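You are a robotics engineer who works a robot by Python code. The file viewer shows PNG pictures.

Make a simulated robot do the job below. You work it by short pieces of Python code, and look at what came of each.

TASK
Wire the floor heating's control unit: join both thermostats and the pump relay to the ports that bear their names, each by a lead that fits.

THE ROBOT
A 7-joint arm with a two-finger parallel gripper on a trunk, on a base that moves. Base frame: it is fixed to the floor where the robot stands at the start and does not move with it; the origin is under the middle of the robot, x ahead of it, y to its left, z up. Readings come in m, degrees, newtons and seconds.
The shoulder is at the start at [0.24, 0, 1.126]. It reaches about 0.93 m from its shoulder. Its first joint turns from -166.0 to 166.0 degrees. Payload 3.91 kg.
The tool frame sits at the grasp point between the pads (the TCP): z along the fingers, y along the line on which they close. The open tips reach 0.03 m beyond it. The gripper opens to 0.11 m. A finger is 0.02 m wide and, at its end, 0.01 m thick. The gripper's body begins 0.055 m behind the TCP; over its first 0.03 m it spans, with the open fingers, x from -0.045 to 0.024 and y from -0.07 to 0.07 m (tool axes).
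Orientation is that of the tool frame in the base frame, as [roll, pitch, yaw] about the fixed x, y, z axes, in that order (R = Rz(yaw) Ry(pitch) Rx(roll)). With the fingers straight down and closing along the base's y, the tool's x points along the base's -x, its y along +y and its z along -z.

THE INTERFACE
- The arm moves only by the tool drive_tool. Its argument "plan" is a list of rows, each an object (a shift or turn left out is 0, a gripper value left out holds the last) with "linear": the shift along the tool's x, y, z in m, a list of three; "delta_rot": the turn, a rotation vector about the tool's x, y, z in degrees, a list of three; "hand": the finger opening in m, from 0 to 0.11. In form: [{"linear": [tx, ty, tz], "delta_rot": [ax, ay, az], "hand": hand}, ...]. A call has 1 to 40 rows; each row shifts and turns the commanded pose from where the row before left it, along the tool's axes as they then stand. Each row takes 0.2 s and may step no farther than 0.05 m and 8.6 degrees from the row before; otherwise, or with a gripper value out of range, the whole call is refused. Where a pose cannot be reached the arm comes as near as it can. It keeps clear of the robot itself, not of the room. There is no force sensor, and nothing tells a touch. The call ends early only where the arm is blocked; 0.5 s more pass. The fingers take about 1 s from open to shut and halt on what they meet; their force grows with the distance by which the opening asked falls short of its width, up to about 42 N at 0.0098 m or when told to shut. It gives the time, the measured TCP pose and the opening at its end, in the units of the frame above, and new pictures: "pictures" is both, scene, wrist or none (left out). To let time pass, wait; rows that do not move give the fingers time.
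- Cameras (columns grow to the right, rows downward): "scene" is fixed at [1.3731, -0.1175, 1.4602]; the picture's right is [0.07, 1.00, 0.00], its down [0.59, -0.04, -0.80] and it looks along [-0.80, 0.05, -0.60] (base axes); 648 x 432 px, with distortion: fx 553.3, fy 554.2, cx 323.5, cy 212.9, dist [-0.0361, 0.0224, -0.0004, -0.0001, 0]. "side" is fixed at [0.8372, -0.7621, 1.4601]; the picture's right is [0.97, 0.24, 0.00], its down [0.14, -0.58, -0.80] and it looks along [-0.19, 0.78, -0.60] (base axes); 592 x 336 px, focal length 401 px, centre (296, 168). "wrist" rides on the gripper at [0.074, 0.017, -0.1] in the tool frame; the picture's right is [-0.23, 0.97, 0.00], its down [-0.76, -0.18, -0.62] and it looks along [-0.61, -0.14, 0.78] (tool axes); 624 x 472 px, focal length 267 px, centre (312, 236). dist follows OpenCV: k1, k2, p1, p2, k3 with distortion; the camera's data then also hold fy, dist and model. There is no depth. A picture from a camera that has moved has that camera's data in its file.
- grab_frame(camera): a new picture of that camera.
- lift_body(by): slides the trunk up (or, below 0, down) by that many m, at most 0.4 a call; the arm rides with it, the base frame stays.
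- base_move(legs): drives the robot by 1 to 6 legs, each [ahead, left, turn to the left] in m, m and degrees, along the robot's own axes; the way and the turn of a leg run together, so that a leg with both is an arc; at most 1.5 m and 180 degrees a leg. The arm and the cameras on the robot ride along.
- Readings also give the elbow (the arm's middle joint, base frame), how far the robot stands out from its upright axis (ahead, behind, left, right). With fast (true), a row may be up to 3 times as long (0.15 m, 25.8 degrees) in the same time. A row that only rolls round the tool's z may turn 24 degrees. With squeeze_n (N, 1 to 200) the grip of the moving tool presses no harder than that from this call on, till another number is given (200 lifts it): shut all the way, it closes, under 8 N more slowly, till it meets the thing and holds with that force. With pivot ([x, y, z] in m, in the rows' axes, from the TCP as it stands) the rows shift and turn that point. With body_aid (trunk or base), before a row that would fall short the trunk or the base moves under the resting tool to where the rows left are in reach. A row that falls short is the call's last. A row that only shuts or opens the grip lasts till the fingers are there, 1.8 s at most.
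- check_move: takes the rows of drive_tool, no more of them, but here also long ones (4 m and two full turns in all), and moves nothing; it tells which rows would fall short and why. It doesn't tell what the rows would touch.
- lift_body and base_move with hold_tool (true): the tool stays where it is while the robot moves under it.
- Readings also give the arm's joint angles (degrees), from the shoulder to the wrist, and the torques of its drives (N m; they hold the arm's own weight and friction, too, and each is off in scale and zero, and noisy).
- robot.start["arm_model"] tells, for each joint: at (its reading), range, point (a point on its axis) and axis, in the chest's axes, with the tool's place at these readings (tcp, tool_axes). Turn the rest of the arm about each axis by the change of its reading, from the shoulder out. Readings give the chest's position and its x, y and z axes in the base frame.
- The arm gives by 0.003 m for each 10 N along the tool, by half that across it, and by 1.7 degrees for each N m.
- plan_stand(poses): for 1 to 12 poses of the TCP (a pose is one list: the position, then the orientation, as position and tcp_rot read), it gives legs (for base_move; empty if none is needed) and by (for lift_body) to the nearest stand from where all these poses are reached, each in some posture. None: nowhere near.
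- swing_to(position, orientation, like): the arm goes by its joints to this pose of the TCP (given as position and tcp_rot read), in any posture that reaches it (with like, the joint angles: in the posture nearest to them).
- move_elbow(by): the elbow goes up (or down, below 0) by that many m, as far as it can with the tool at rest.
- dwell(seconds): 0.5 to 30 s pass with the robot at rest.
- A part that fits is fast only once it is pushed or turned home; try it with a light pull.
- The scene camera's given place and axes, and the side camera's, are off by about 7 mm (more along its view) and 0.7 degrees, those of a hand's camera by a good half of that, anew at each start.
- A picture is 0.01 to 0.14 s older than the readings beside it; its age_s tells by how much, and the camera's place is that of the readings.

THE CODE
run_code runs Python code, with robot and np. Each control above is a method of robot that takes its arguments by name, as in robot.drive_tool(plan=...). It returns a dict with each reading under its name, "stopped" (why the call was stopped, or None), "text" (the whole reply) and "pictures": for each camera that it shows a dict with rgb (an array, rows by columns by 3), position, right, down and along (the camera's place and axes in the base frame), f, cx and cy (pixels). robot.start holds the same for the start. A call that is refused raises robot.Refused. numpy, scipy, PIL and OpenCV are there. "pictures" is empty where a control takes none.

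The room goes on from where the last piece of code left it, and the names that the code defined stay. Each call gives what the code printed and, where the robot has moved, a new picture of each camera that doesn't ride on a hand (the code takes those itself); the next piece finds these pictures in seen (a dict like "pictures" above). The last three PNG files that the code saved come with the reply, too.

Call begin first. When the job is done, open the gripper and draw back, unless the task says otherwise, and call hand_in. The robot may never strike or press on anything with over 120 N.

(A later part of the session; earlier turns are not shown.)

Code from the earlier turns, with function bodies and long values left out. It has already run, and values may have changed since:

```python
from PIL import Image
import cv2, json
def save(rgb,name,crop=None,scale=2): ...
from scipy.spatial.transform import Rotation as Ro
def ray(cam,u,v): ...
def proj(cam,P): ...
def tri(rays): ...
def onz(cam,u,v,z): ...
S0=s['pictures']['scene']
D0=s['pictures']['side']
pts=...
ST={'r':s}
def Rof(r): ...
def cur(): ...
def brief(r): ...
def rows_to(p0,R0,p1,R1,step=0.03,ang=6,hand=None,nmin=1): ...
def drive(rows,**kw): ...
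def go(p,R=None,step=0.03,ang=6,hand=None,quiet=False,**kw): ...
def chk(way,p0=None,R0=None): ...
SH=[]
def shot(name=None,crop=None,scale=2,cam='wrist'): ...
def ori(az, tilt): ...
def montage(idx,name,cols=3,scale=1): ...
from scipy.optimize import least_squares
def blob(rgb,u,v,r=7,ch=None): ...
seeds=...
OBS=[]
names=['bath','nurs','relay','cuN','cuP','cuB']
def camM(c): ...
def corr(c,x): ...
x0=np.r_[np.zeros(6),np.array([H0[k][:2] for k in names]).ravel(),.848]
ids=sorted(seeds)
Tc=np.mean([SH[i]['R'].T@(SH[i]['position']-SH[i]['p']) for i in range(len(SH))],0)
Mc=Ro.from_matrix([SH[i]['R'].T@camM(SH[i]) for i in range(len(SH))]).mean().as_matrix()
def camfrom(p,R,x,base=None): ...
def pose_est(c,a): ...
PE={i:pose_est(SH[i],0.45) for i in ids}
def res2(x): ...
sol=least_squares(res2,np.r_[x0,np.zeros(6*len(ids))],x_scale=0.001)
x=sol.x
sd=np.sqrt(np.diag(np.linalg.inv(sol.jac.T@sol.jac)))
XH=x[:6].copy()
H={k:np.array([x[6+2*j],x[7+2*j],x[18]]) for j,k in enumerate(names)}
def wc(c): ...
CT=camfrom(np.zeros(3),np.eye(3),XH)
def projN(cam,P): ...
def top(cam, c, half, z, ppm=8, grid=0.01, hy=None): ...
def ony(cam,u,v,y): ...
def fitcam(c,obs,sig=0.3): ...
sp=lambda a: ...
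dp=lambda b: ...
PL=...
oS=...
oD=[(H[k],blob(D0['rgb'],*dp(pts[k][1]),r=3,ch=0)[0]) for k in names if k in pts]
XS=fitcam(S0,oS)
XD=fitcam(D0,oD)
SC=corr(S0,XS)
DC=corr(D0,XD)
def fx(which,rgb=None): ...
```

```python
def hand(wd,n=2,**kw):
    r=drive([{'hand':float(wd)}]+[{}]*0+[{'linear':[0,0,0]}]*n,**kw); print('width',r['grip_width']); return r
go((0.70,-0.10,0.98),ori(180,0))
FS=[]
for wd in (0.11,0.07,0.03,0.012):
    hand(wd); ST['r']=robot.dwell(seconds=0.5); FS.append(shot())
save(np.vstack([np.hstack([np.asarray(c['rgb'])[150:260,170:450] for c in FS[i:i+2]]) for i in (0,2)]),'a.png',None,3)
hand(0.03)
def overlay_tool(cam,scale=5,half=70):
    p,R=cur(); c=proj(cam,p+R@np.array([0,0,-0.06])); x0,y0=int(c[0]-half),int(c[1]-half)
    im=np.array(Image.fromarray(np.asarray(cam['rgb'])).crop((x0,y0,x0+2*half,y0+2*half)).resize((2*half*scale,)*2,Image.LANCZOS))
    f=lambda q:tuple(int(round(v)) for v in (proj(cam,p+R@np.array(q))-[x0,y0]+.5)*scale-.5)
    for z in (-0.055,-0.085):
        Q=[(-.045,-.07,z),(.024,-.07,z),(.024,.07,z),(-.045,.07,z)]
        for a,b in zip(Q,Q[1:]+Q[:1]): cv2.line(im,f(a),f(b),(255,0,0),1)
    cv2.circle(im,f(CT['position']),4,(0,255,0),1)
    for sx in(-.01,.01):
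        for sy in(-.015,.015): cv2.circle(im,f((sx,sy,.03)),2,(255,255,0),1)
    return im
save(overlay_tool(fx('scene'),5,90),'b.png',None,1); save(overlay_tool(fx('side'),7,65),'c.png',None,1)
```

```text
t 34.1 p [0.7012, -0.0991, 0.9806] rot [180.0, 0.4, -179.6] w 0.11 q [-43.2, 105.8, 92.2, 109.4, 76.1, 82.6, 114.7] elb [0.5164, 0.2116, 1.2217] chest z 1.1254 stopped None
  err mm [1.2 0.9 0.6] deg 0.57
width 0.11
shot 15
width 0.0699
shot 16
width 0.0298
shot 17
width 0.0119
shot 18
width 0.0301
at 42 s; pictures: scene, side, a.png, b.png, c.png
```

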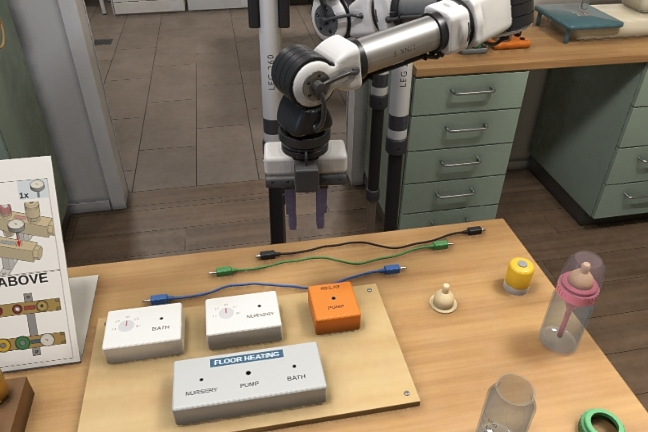

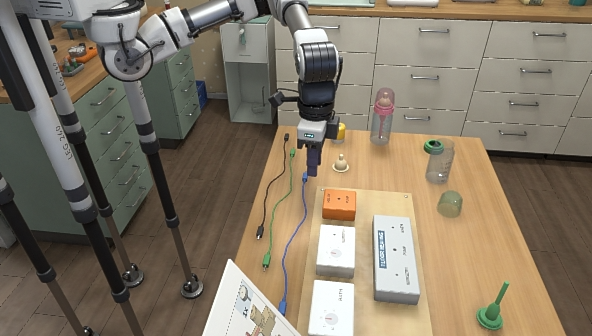

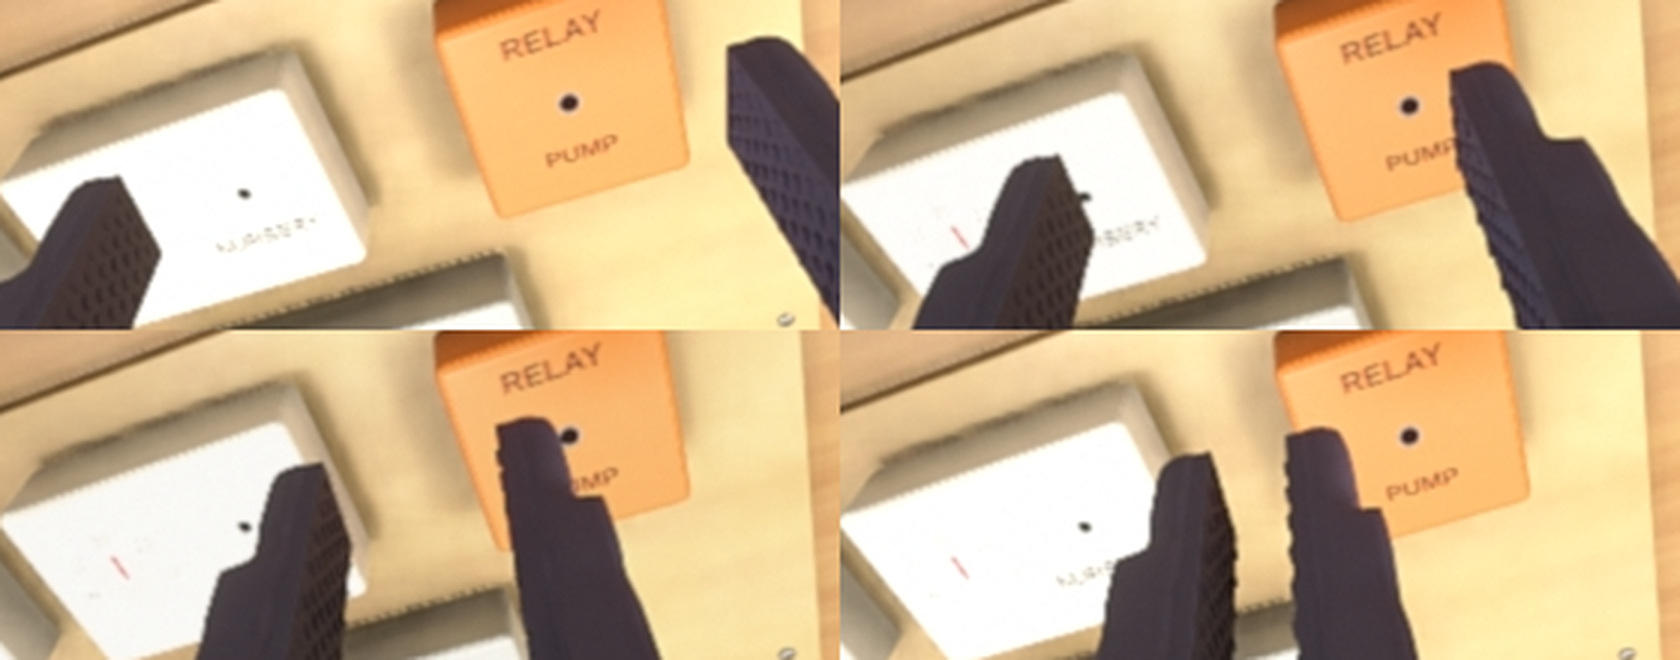

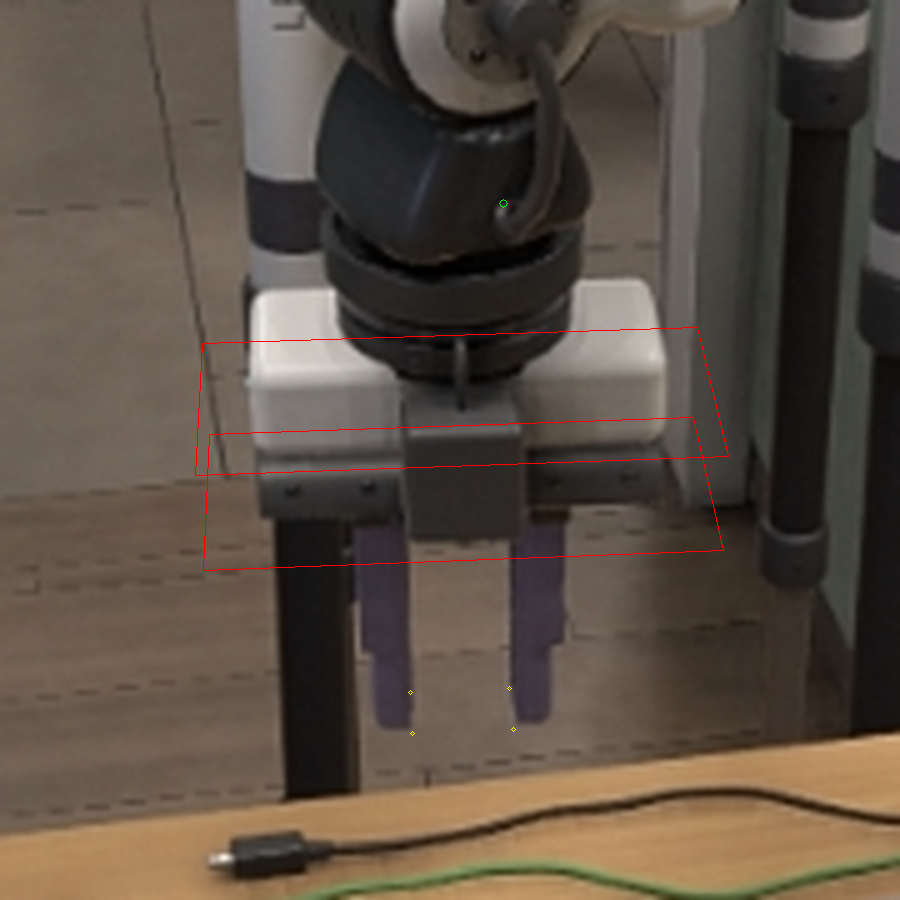

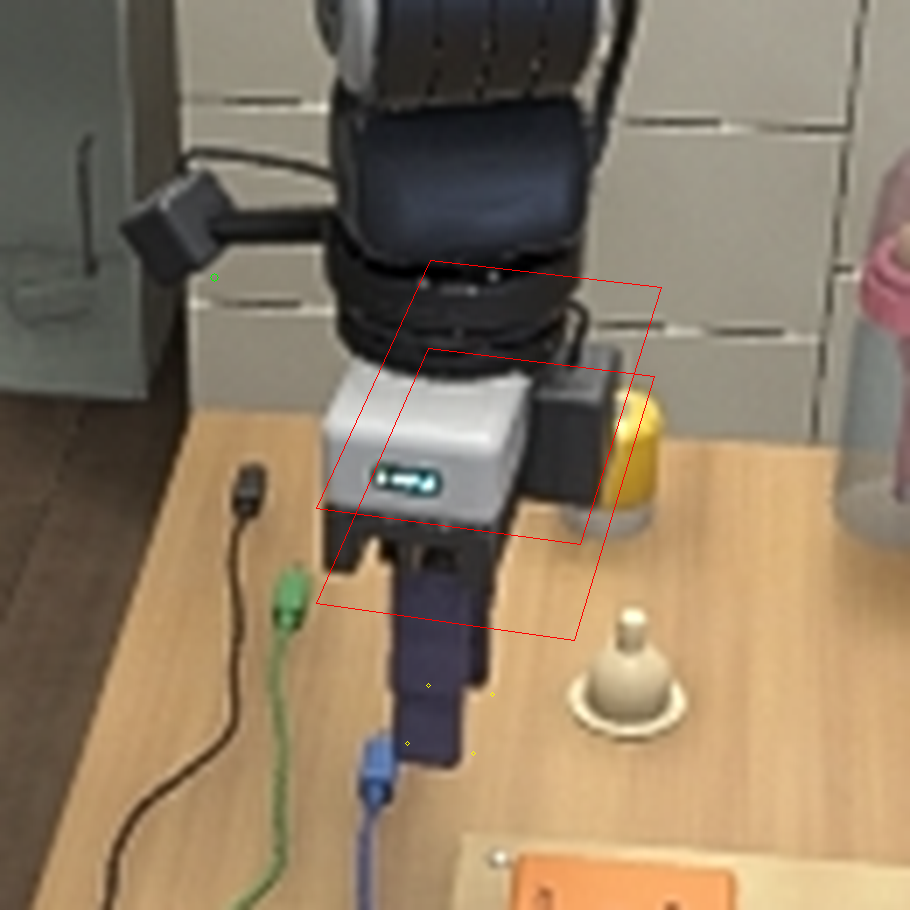

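```python
fo=[(0.11,-1,(121,177)),(0.07,-1,(219,155)),(0.03,-1,(322,133)),(0.012,-1,(371,123)),(0.11,1,(727,46)),(0.07,1,(610,71)),(0.03,1,(496,95)),(0.012,1,(446,107))]
def r(x): return np.concatenate([proj(CT,[x[0],x[2]+sg*(wd/2+x[3]),x[1]])-(np.array(uv)+.5)/3+.5-[170,150] for wd,sg,uv in fo])
sol=least_squares(r,[.01,.03,0,0],x_scale=0.01);print(sol.x*1000,r(sol.x).round(2))
def pickpose(c,az,tilt=45,back=0.0035,zc=0.8025):
    R=ori(az,tilt); a=np.array([np.cos(np.radians(az)),np.sin(np.radians(az)),0])
    corner=np.array([c[0],c[1],zc])-back*a
    return corner-R@np.array([-0.009,0,0.029]),R
up=lambda pr,d:(pr[0]+[0,0,d],pr[1])
def inspose(k,az,tilt=-45,h=0.03):
    R=ori(az,tilt); return H[k]+[0,0,h+0.004]-R@np.array([0.009,0,0.029]),R
for nm,k in (('b1','bath'),('g1','nurs'),('k1','relay'),('g1','cuN'),('b1','cuB'),('k1','cuP')):
    pp=pickpose(PL[nm],276.5); print(nm,k,end=': ')
    chk([up(pp,0.1),pp,up(pp,0.1),inspose(k,240,0,0.1),inspose(k,186.5,-45,0.05),inspose(k,186.5,-45,0)])
for nm,k in (('b2','cuB'),('g2','cuN'),('k2','cuP')):
    pp=pickpose(PL[nm],96.5); print(nm,k,end=': ')
    chk([((0.7,0,1.0),ori(270,0)),((0.7,0,1.0),ori(0,0)),up(pp,0.1),pp,up(pp,0.1),inspose(k,96,0,0.1),inspose(k,96.5,-45,0.05),inspose(k,96.5,-45,0)])
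    chk([up(pp,0.1),pp,up(pp,0.1),inspose(k,140,0,0.1),inspose(k,186.5,-45,0.05),inspose(k,186.5,-45,0)])
```

```text
[ 9.4473 29.6779  0.7525  1.0406] [-0.33 -0.24  0.2  -0.01  0.25 -0.04 -0.21 -0.1   0.06  0.12 -0.17  0.18  0.04  0.26  0.15 -0.19]
b1 bath: every row is in reach
g1 nurs: every row is in reach
k1 relay: every row is in reach
g1 cuN: every row is in reach
b1 cuB: every row is in reach
k1 cuP: every row is in reach
b2 cuB: every row is in reach
would fall short: row 4, 5, 6, 7, 8, 9 (row 4: joint 6, 7 at its end (1 is at the shoulder); short by 0.038 m and 23.0 degrees; another posture of the arm reaches the last pose; with body_aid the robot looks for a place from which the rows are in reach)
g2 cuN: every row is in reach
would fall short: row 3, 4, 5, 6, 7, 8, 9, 10 (row 3: joint 6, 7 at its end (1 is at the shoulder); short by 0.01 m and 4.0 degrees; another posture of the arm reaches the last pose; with body_aid the robot looks for a place from which the rows are in reach)
k2 cuP: every row is in reach
would fall short: row 3, 4, 5, 6, 7, 8, 9, 10 (row 3: joint 7 at its end (1 is at the shoulder); short by 0.03 m and 9.0 degrees; another posture of the arm reaches the last pose; with body_aid the robot looks for a place from which the rows are in reach)
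at 42 s; pictures: scene, side
```

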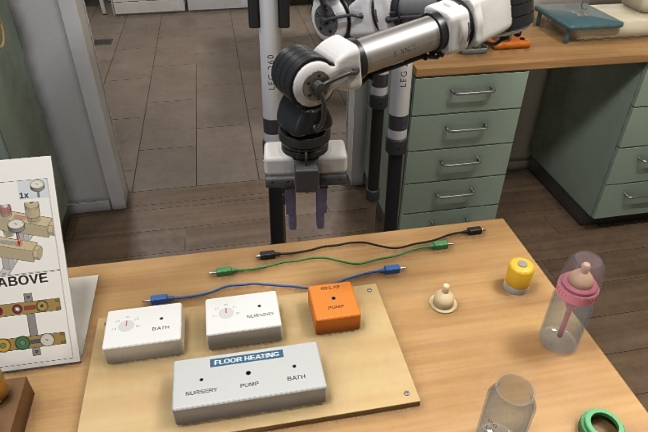

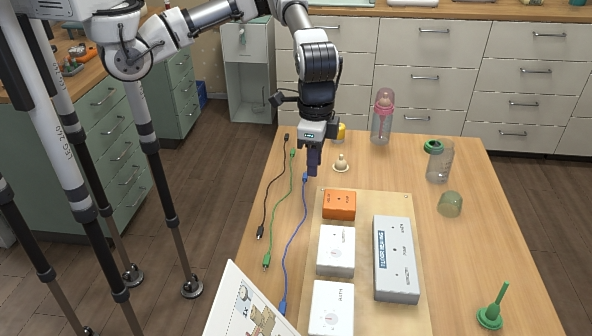

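```python
def pickpose(c,az,tilt=45,back=0.0040,zc=0.8025):
    R=ori(az,tilt); a=np.array([np.cos(np.radians(az)),np.sin(np.radians(az)),0])
    corner=np.array([c[0],c[1],zc])-back*a
    return corner-R@np.array([-0.0095,0,0.030]),R
def look(name=None,wait=0.5,**kw):
    if wait: ST['r']=robot.dwell(seconds=wait)
    c=wc(shot(name,**kw)); ST['est']=(c['p'],c['R']); return c
def to(p,R=None,step=0.02,ang=5,**kw):
    # move from the best estimate of the present pose
    p0,R0=ST['est']; R=R0 if R is None else R
    r=drive(rows_to(p0,R0,np.array(p,float),R,step,ang),**kw); ST['est']=(np.array(p,float),R); brief(r); return r
hand(0.028)
pp=pickpose(PL['g1'],276.5)
go(*up(pp,0.12)); go(*up(pp,0.03))
c=look('a.png'); print(c['p']-pp[0])
save(top(c,PL['g1'],0.035,0.8065,ppm=12),'b.png',None,1)
```

```text
width 0.0277
t 47.2 p [0.6297, -0.2241, 0.9503] rot [-179.6, -44.9, -84.0] w 0.0277 q [-50.2, 99.3, 99.7, 127.3, 78.6, 32.5, 14.0] elb [0.4941, 0.2499, 1.1786] chest z 1.1254 stopped None
  err mm [-1.2062  0.7232 -0.1307] deg 0.37
t 48.3 p [0.6303, -0.2268, 0.8592] rot [179.7, -45.1, -83.5] w 0.0277 q [-46.8, 93.2, 111.7, 123.7, 90.1, 25.7, 12.6] elb [0.5109, 0.2408, 1.1345] chest z 1.1254 stopped None
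  err mm [-0.6062 -1.9768 -1.2307] deg 0.32
shot 19
[-0.0009 -0.0015  0.0295]
at 49 s; pictures: scene, side, a.png, b.png
```

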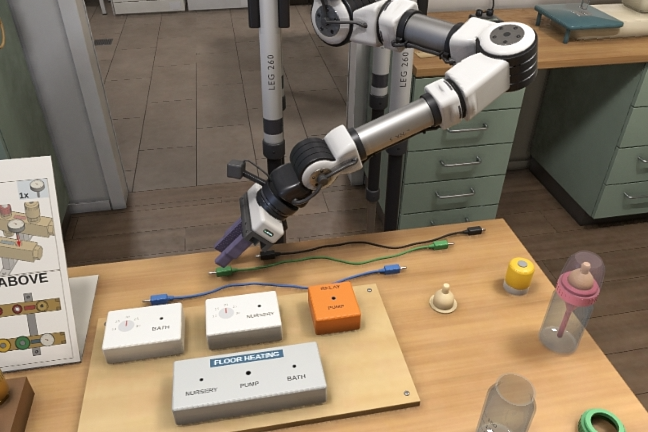

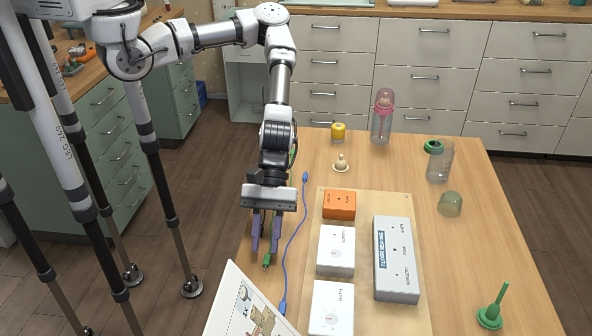

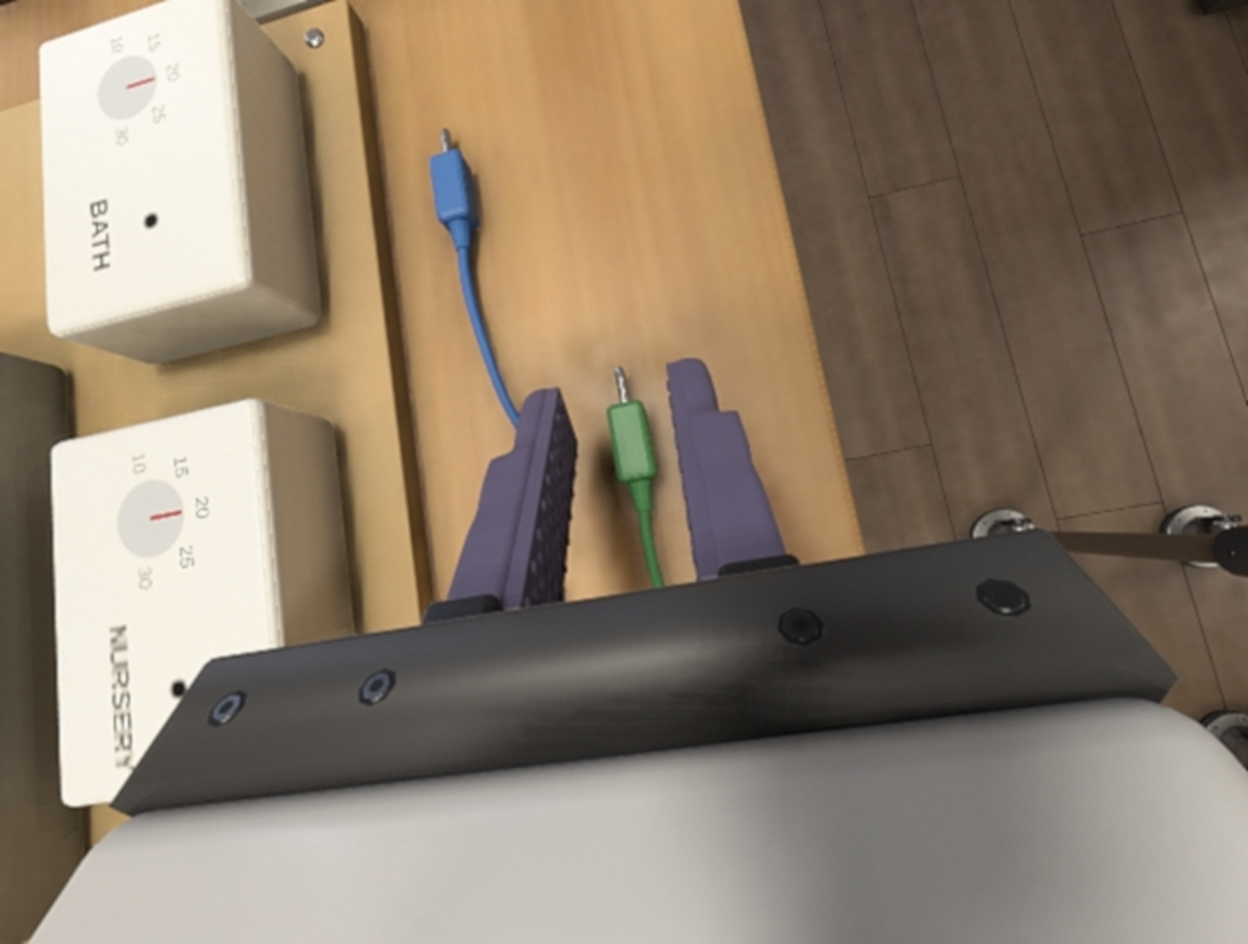

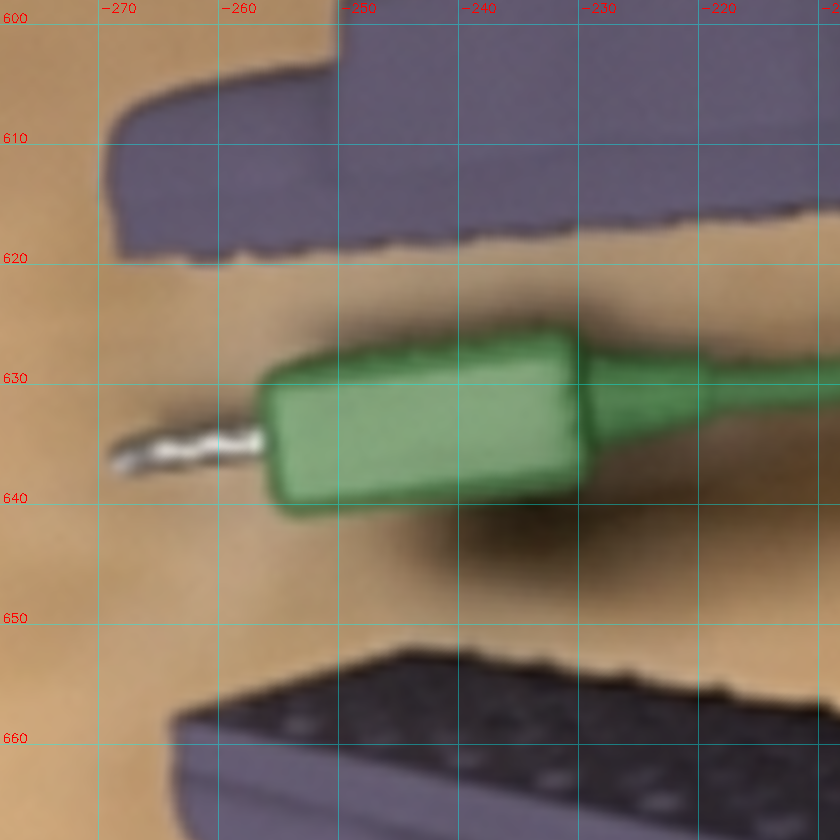

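```python
PL['g1']=(0.6331,-0.2428)
pp=pickpose(PL['g1'],276.7,zc=0.802)
to(*pp,step=0.008)
c=look(); print(c['p']-pp[0])
def ptop(c,ctr,z=0.806,half=0.03):
    return top(c,ctr,half,z,ppm=12)
save(ptop(c,PL['g1']),'a.png',None,1)
def zoom(cam,P,half=25,scale=12):
    u,v=proj(cam,P); x0,y0=int(round(u-half)),int(round(v-half))
    im=np.array(Image.fromarray(np.asarray(cam['rgb']).astype(np.uint8)).crop((x0,y0,x0+2*half,y0+2*half)).resize((2*half*scale,)*2,Image.BICUBIC))
    return im,(lambda Q:tuple(int(round(t)) for t in (proj(cam,Q)-[x0,y0]+.5)*scale-.5))
def fixedzoom(P,name,half=30,scale=12,marks=()):
    ims=[]
    for k in ('scene','side'):
        im,f=zoom(fx(k),np.array(P),half,scale)
        for Q in marks: cv2.drawMarker(im,f(np.array(Q)),(255,0,0),cv2.MARKER_CROSS,14,1)
        ims.append(im)
    save(np.hstack(ims),name,None,1)
fixedzoom(np.r_[PL['g1'],.815],'b.png')
print(ST['r']['joint torques'])
```

```text
t 50.0 p [0.6306, -0.2235, 0.831] rot [179.8, -45.0, -83.0] w 0.0277 q [-46.2, 90.8, 115.1, 122.0, 94.4, 23.8, 11.6] elb [0.514, 0.2403, 1.1166] chest z 1.1254 stopped None
shot 20
[0.0004 0.0005 0.001 ]
[0.0, 13.61, -8.52, 1.63, -0.03, -0.85, 0.07]
at 50 s; pictures: scene, side, a.png, b.png
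```

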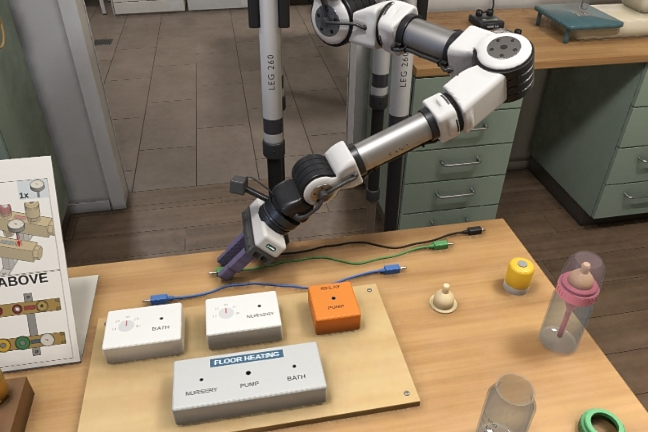

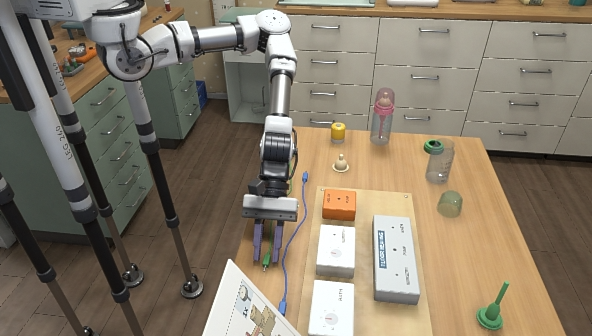

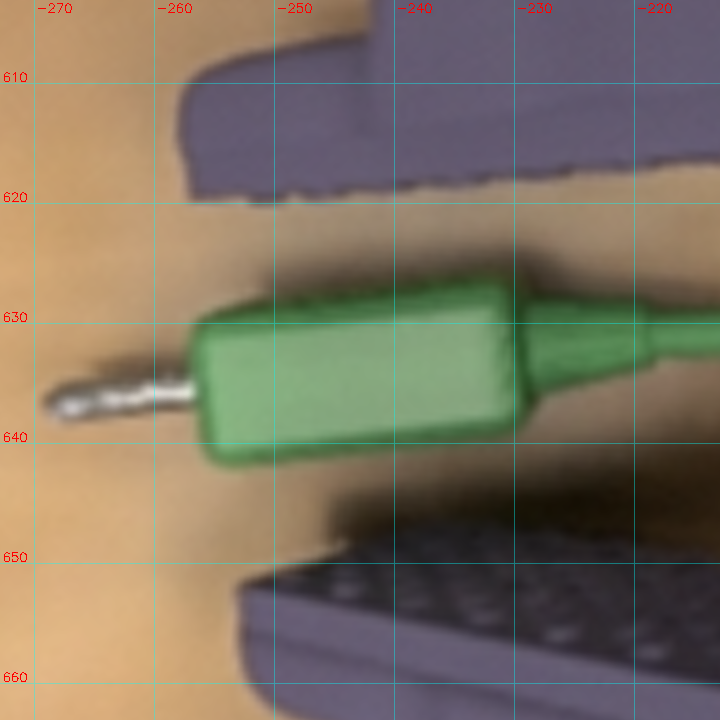

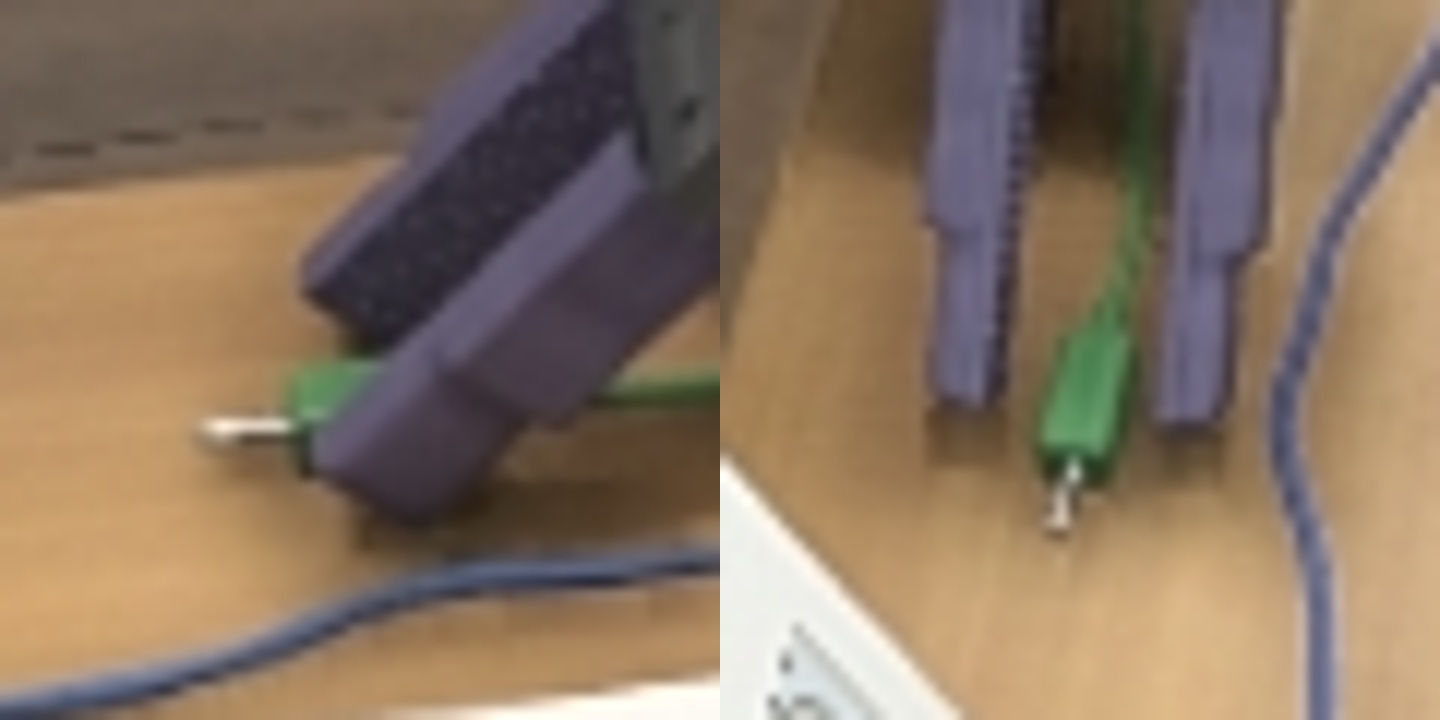

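```python
def rel(d,step=0.005,**kw):
    p0,R0=ST['est']; r=drive(rows_to(p0,R0,p0+np.array(d,float),R0,step,5),**kw); ST['est']=(p0+np.array(d,float),R0); return r
rel([0,0.0005,-0.001])
cA=look()
hand(0.0,4)
cB=look(); print(cB['p'],ST['r']['joint torques'])
rel([0,0,0.03],0.01)
cC=look(); print(ST['r']['grip_width'])
def wz(cs,name,box=(275,140,355,250),scale=7):
    save(np.hstack([np.asarray(c['rgb'])[box[1]:box[3],box[0]:box[2]] for c in cs]),name,None,scale)
wz([cA,cB,cC],'a.png')
fixedzoom(np.r_[PL['g1'],.845],'b.png')
```

```text
shot 21
width 0.0116
shot 22
[ 0.6311 -0.2231  0.8299] [-0.19, 13.57, -8.66, 1.31, -0.02, -0.92, 0.1]
shot 23
0.0116
at 55 s; pictures: scene, side, a.png, b.png
```

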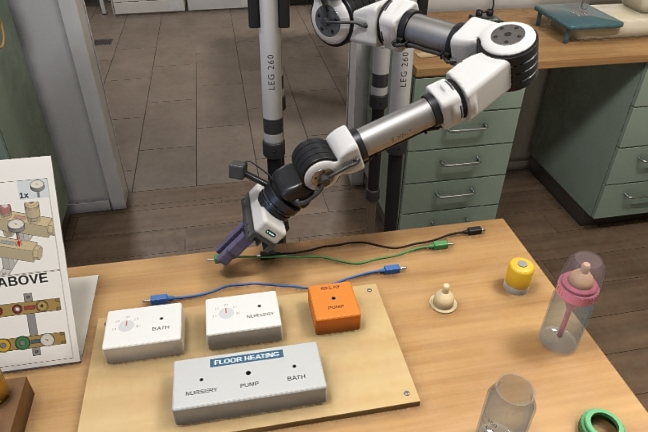

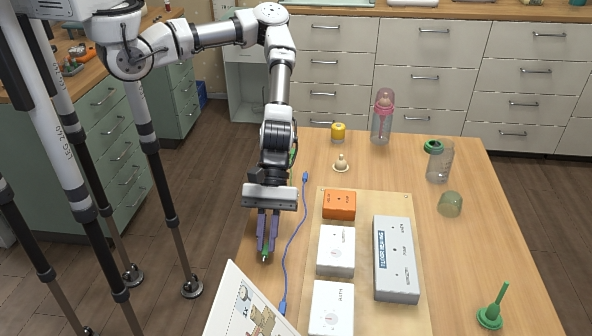

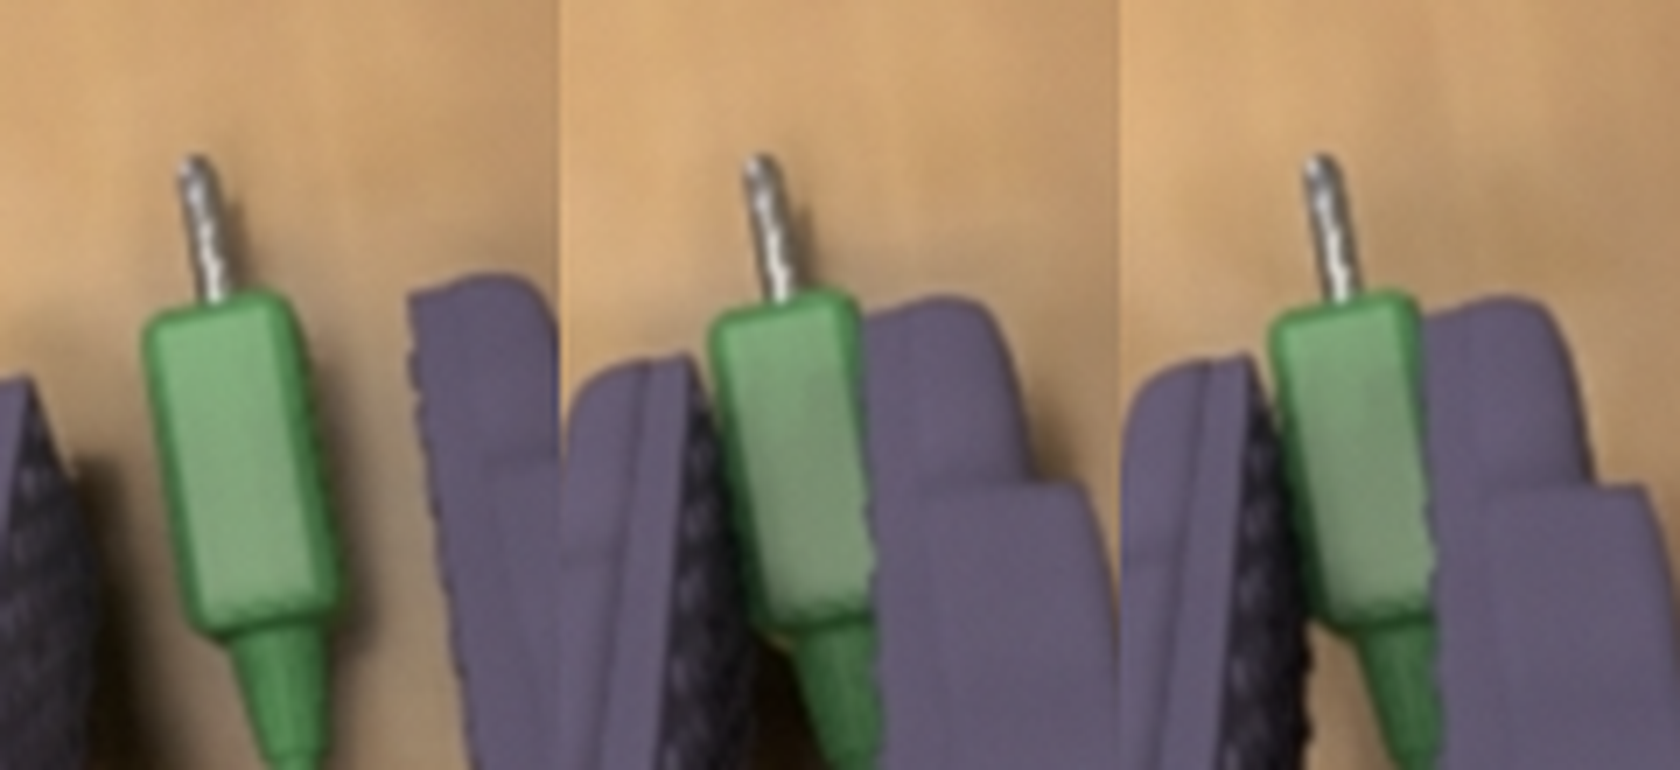

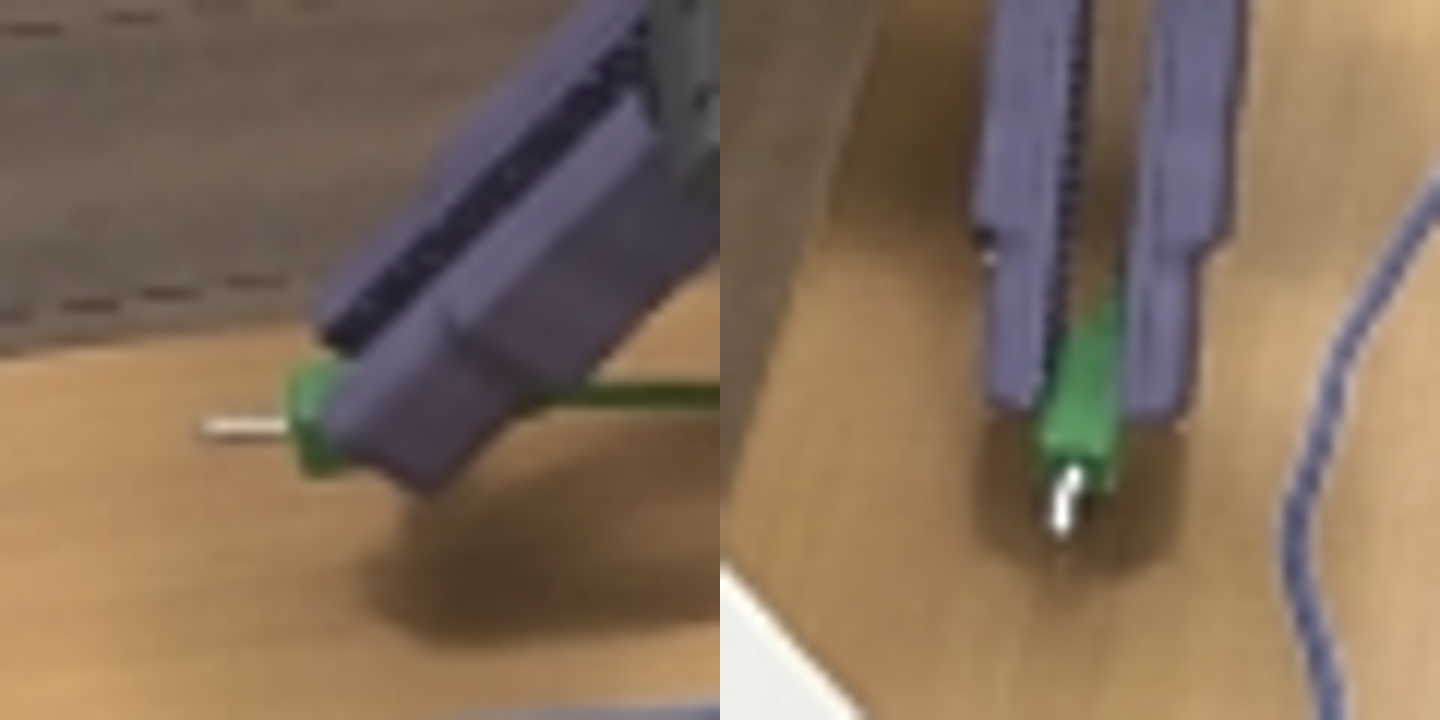

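```python
G={}
def setplug(c,uv,z=0.8063):
    T=onz(c,uv[0],uv[1],z); G['uv']=np.array(uv); G['tip']=c['R'].T@(T-c['p'])
    a=np.cross(c['R'][:,1],[0,0,1.]); a/=np.linalg.norm(a)
    if a@c['R'][:,2]<0: a=-a
    G['ax']=c['R'].T@a; print('tip world',T,'tool',G['tip']*1000,'axis',G['ax'])
setplug(cB,(303.0,161.6))
def Rins(az):
    t=np.degrees(np.arctan2(G['ax'][0],G['ax'][2])); return ori(az,-t)
def tippose(T,R): return np.array(T,float)-R@G['tip'],R
def tipnow(): p,R=ST['est']; return p+R@G['tip']
def tipto(T,R=None,step=0.02,ang=5,quiet=False):
    p0,R0=ST['est']; R=R0 if R is None else R; T0=tipnow(); T=np.array(T,float)
    rows=rows_to(T0,R0,T,R,step,ang)
    r=drive(rows,pivot=[float(v) for v in G['tip']]); ST['est']=tippose(T,R)
    if not quiet: brief(r)
    return r
way=[((0.66,-0.22,0.90),ori(276.5,30)),((0.71,-0.18,0.90),ori(235,-10)),(H['nurs']+[0,0,0.03],Rins(186.5))]
chk([tippose(*w_) for w_ in way])
for w_ in way: tipto(*w_)
c=look('a.png'); print(tipnow()-H['nurs'])
fixedzoom(H['nurs']+[0,0,0.03],'b.png',marks=[tipnow(),H['nurs']])
```

```text
tip world [ 0.6359 -0.2693  0.8063] tool [16.1691  0.6333 49.5683] axis [ 0.7071 -0.      0.7071]
every row is in reach
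t 56.9 p [0.6548, -0.1818, 0.9334] rot [-179.9, -30.3, -83.4] w 0.0116 q [-48.1, 105.0, 101.1, 122.1, 74.0, 43.3, 16.8] elb [0.4988, 0.2362, 1.213] chest z 1.1254 stopped None
t 59.7 p [0.7136, -0.1761, 0.9499] rot [-179.8, 9.8, -125.0] w 0.0116 q [-26.5, 110.5, 102.3, 104.6, 80.6, 79.7, 49.7] elb [0.5578, 0.1215, 1.2459] chest z 1.1247 stopped None
t 62.6 p [0.7371, -0.1789, 0.9236] rot [-179.9, 45.1, -173.6] w 0.0116 q [-26.2, 110.7, 112.3, 122.5, 129.8, 74.1, 64.2] elb [0.5628, 0.1192, 1.2428] chest z 1.1263 stopped None
shot 24
[-0.0012 -0.0015  0.0301]
at 63 s; pictures: scene, side, a.png, b.png
```

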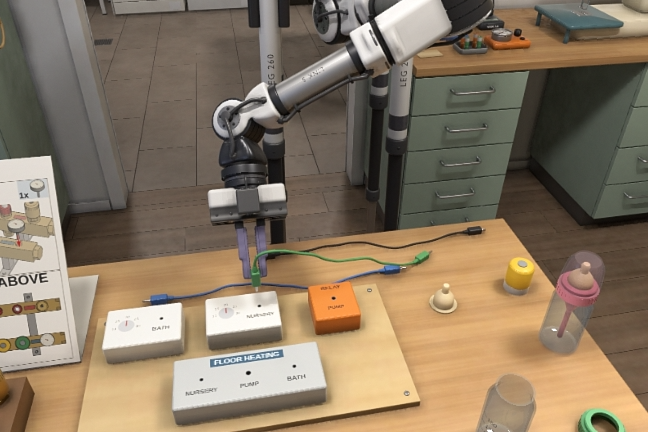

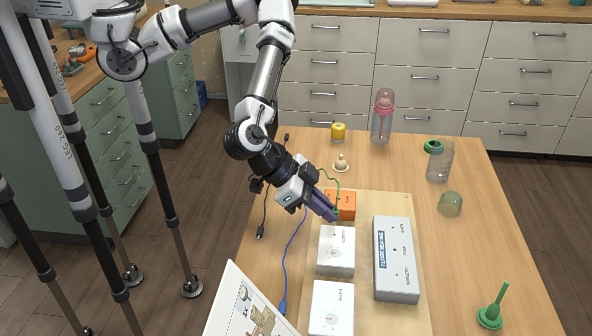

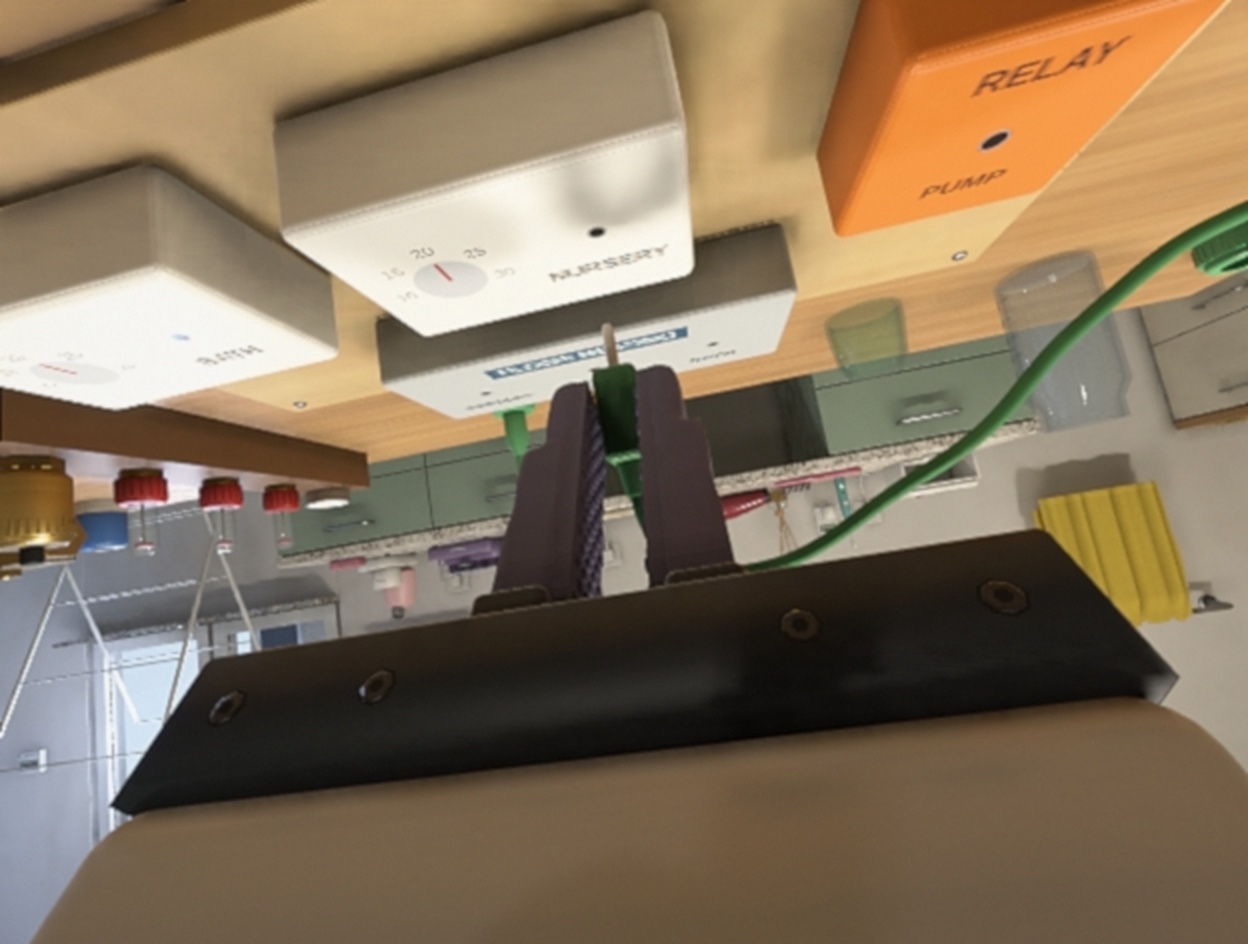

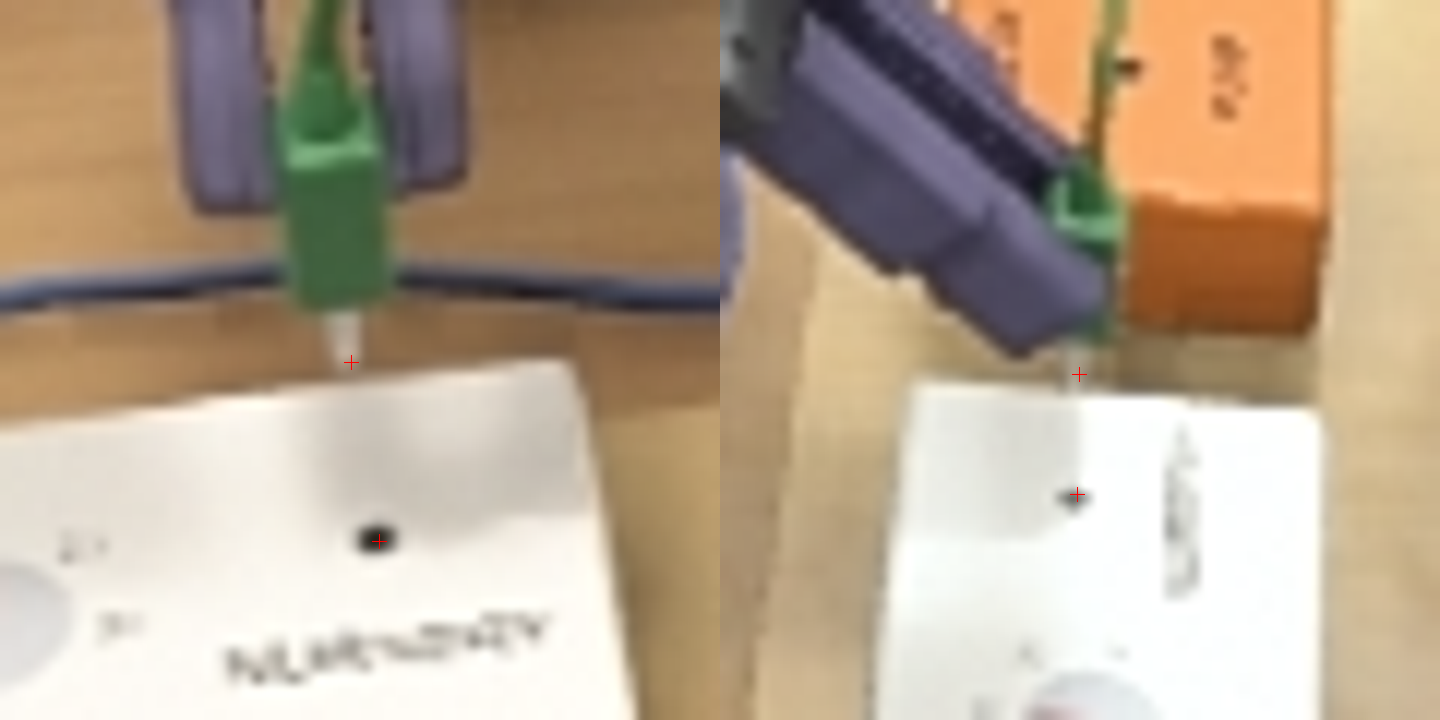

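```python
def refine(c,keys,verbose=True,extra=()):
    obs=[]
    for k in keys:
        u,v=proj(c,H[k])
        if not(8<u<616 and 8<v<464): continue
        uv,a=blob(c['rgb'],u,v,r=11 if k in('cuP','relay') else 7,ch=0)
        if np.linalg.norm(uv-[u,v])<5: obs.append((k,H[k],uv))
    obs+=list(extra)
    mk=lambda x:camfrom(c['p']+x[:3],c['R']@Ro.from_rotvec(x[3:]).as_matrix(),XH)
    def r(x):
        cam=mk(x); return np.r_[np.concatenate([proj(cam,P)-uv for k,P,uv in obs])/0.15,x[:3]/0.0006,x[3:]/0.001]
    sol=least_squares(r,np.zeros(6),x_scale=0.001); x=sol.x
    d=mk(x); d['rgb']=c['rgb']; d['p']=c['p']+x[:3]; d['R']=c['R']@Ro.from_rotvec(x[3:]).as_matrix()
    ST['est']=(d['p'],d['R'])
    if verbose: print('refine',[o[0] for o in obs],'dp',(x[:3]*1000).round(2),'res',(r(x)[:-6]*.15).round(2))
    return d
def report(k):
    p,R=ST['est']; print('tip-hole mm',((tipnow()-H[k])*1000).round(2),'axis',(R@G['ax']).round(4),'w',ST['r']['grip_width'],'tq',ST['r']['joint torques'])
def pinview(c,k,half=32,scale=12):
    im,f=zoom(c,c['p']+c['R']@(G['tip']-0.006*G['ax']),half,scale)
    T=c['p']+c['R']@G['tip']
    cv2.drawMarker(im,f(T),(255,0,0),cv2.MARKER_CROSS,10,1)
    cv2.drawMarker(im,f(np.r_[T[:2],H[k][2]]),(0,160,255),cv2.MARKER_CROSS,10,1)
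    return im
c=refine(c,['nurs','relay','cuB','cuN']); report('nurs')
tipto(H['nurs']+[0,0,0.005],Rins(186.5),step=0.006)
c=refine(look(),['nurs','relay']); report('nurs')
save(pinview(c,'nurs'),'a.png',None,1)
fixedzoom(H['nurs']+[0,0,0.01],'b.png',half=20,scale=18,marks=[tipnow()])
```

```text
refine ['nurs', 'relay', 'cuB', 'cuN'] dp [ 0.13 -0.24 -0.59] res [-0.02  0.05 -0.03 -0.1  -0.05  0.12  0.11 -0.06]
tip-hole mm [-1.06 -1.73 29.52] axis [-0.0026 -0.0001 -1.    ] w 0.0116 tq [-0.23, 15.02, -8.02, -1.96, 0.72, 0.26, 0.09]
t 64.4 p [0.7399, -0.177, 0.8991] rot [179.9, 44.8, -173.6] w 0.0116 q [-25.1, 108.3, 115.1, 121.6, 133.0, 73.9, 62.7] elb [0.5694, 0.1182, 1.2264] chest z 1.1263 stopped None
shot 25
refine ['nurs', 'relay'] dp [-0.04 -0.6  -0.1 ] res [-0.01  0.08 -0.02 -0.07]
tip-hole mm [ 0.22 -0.29  5.14] axis [-0.0027 -0.0002 -1.    ] w 0.0116 tq [-0.21, 15.59, -8.01, -1.29, 0.7, 0.25, 0.11]
at 65 s; pictures: scene, side, a.png, b.png
```

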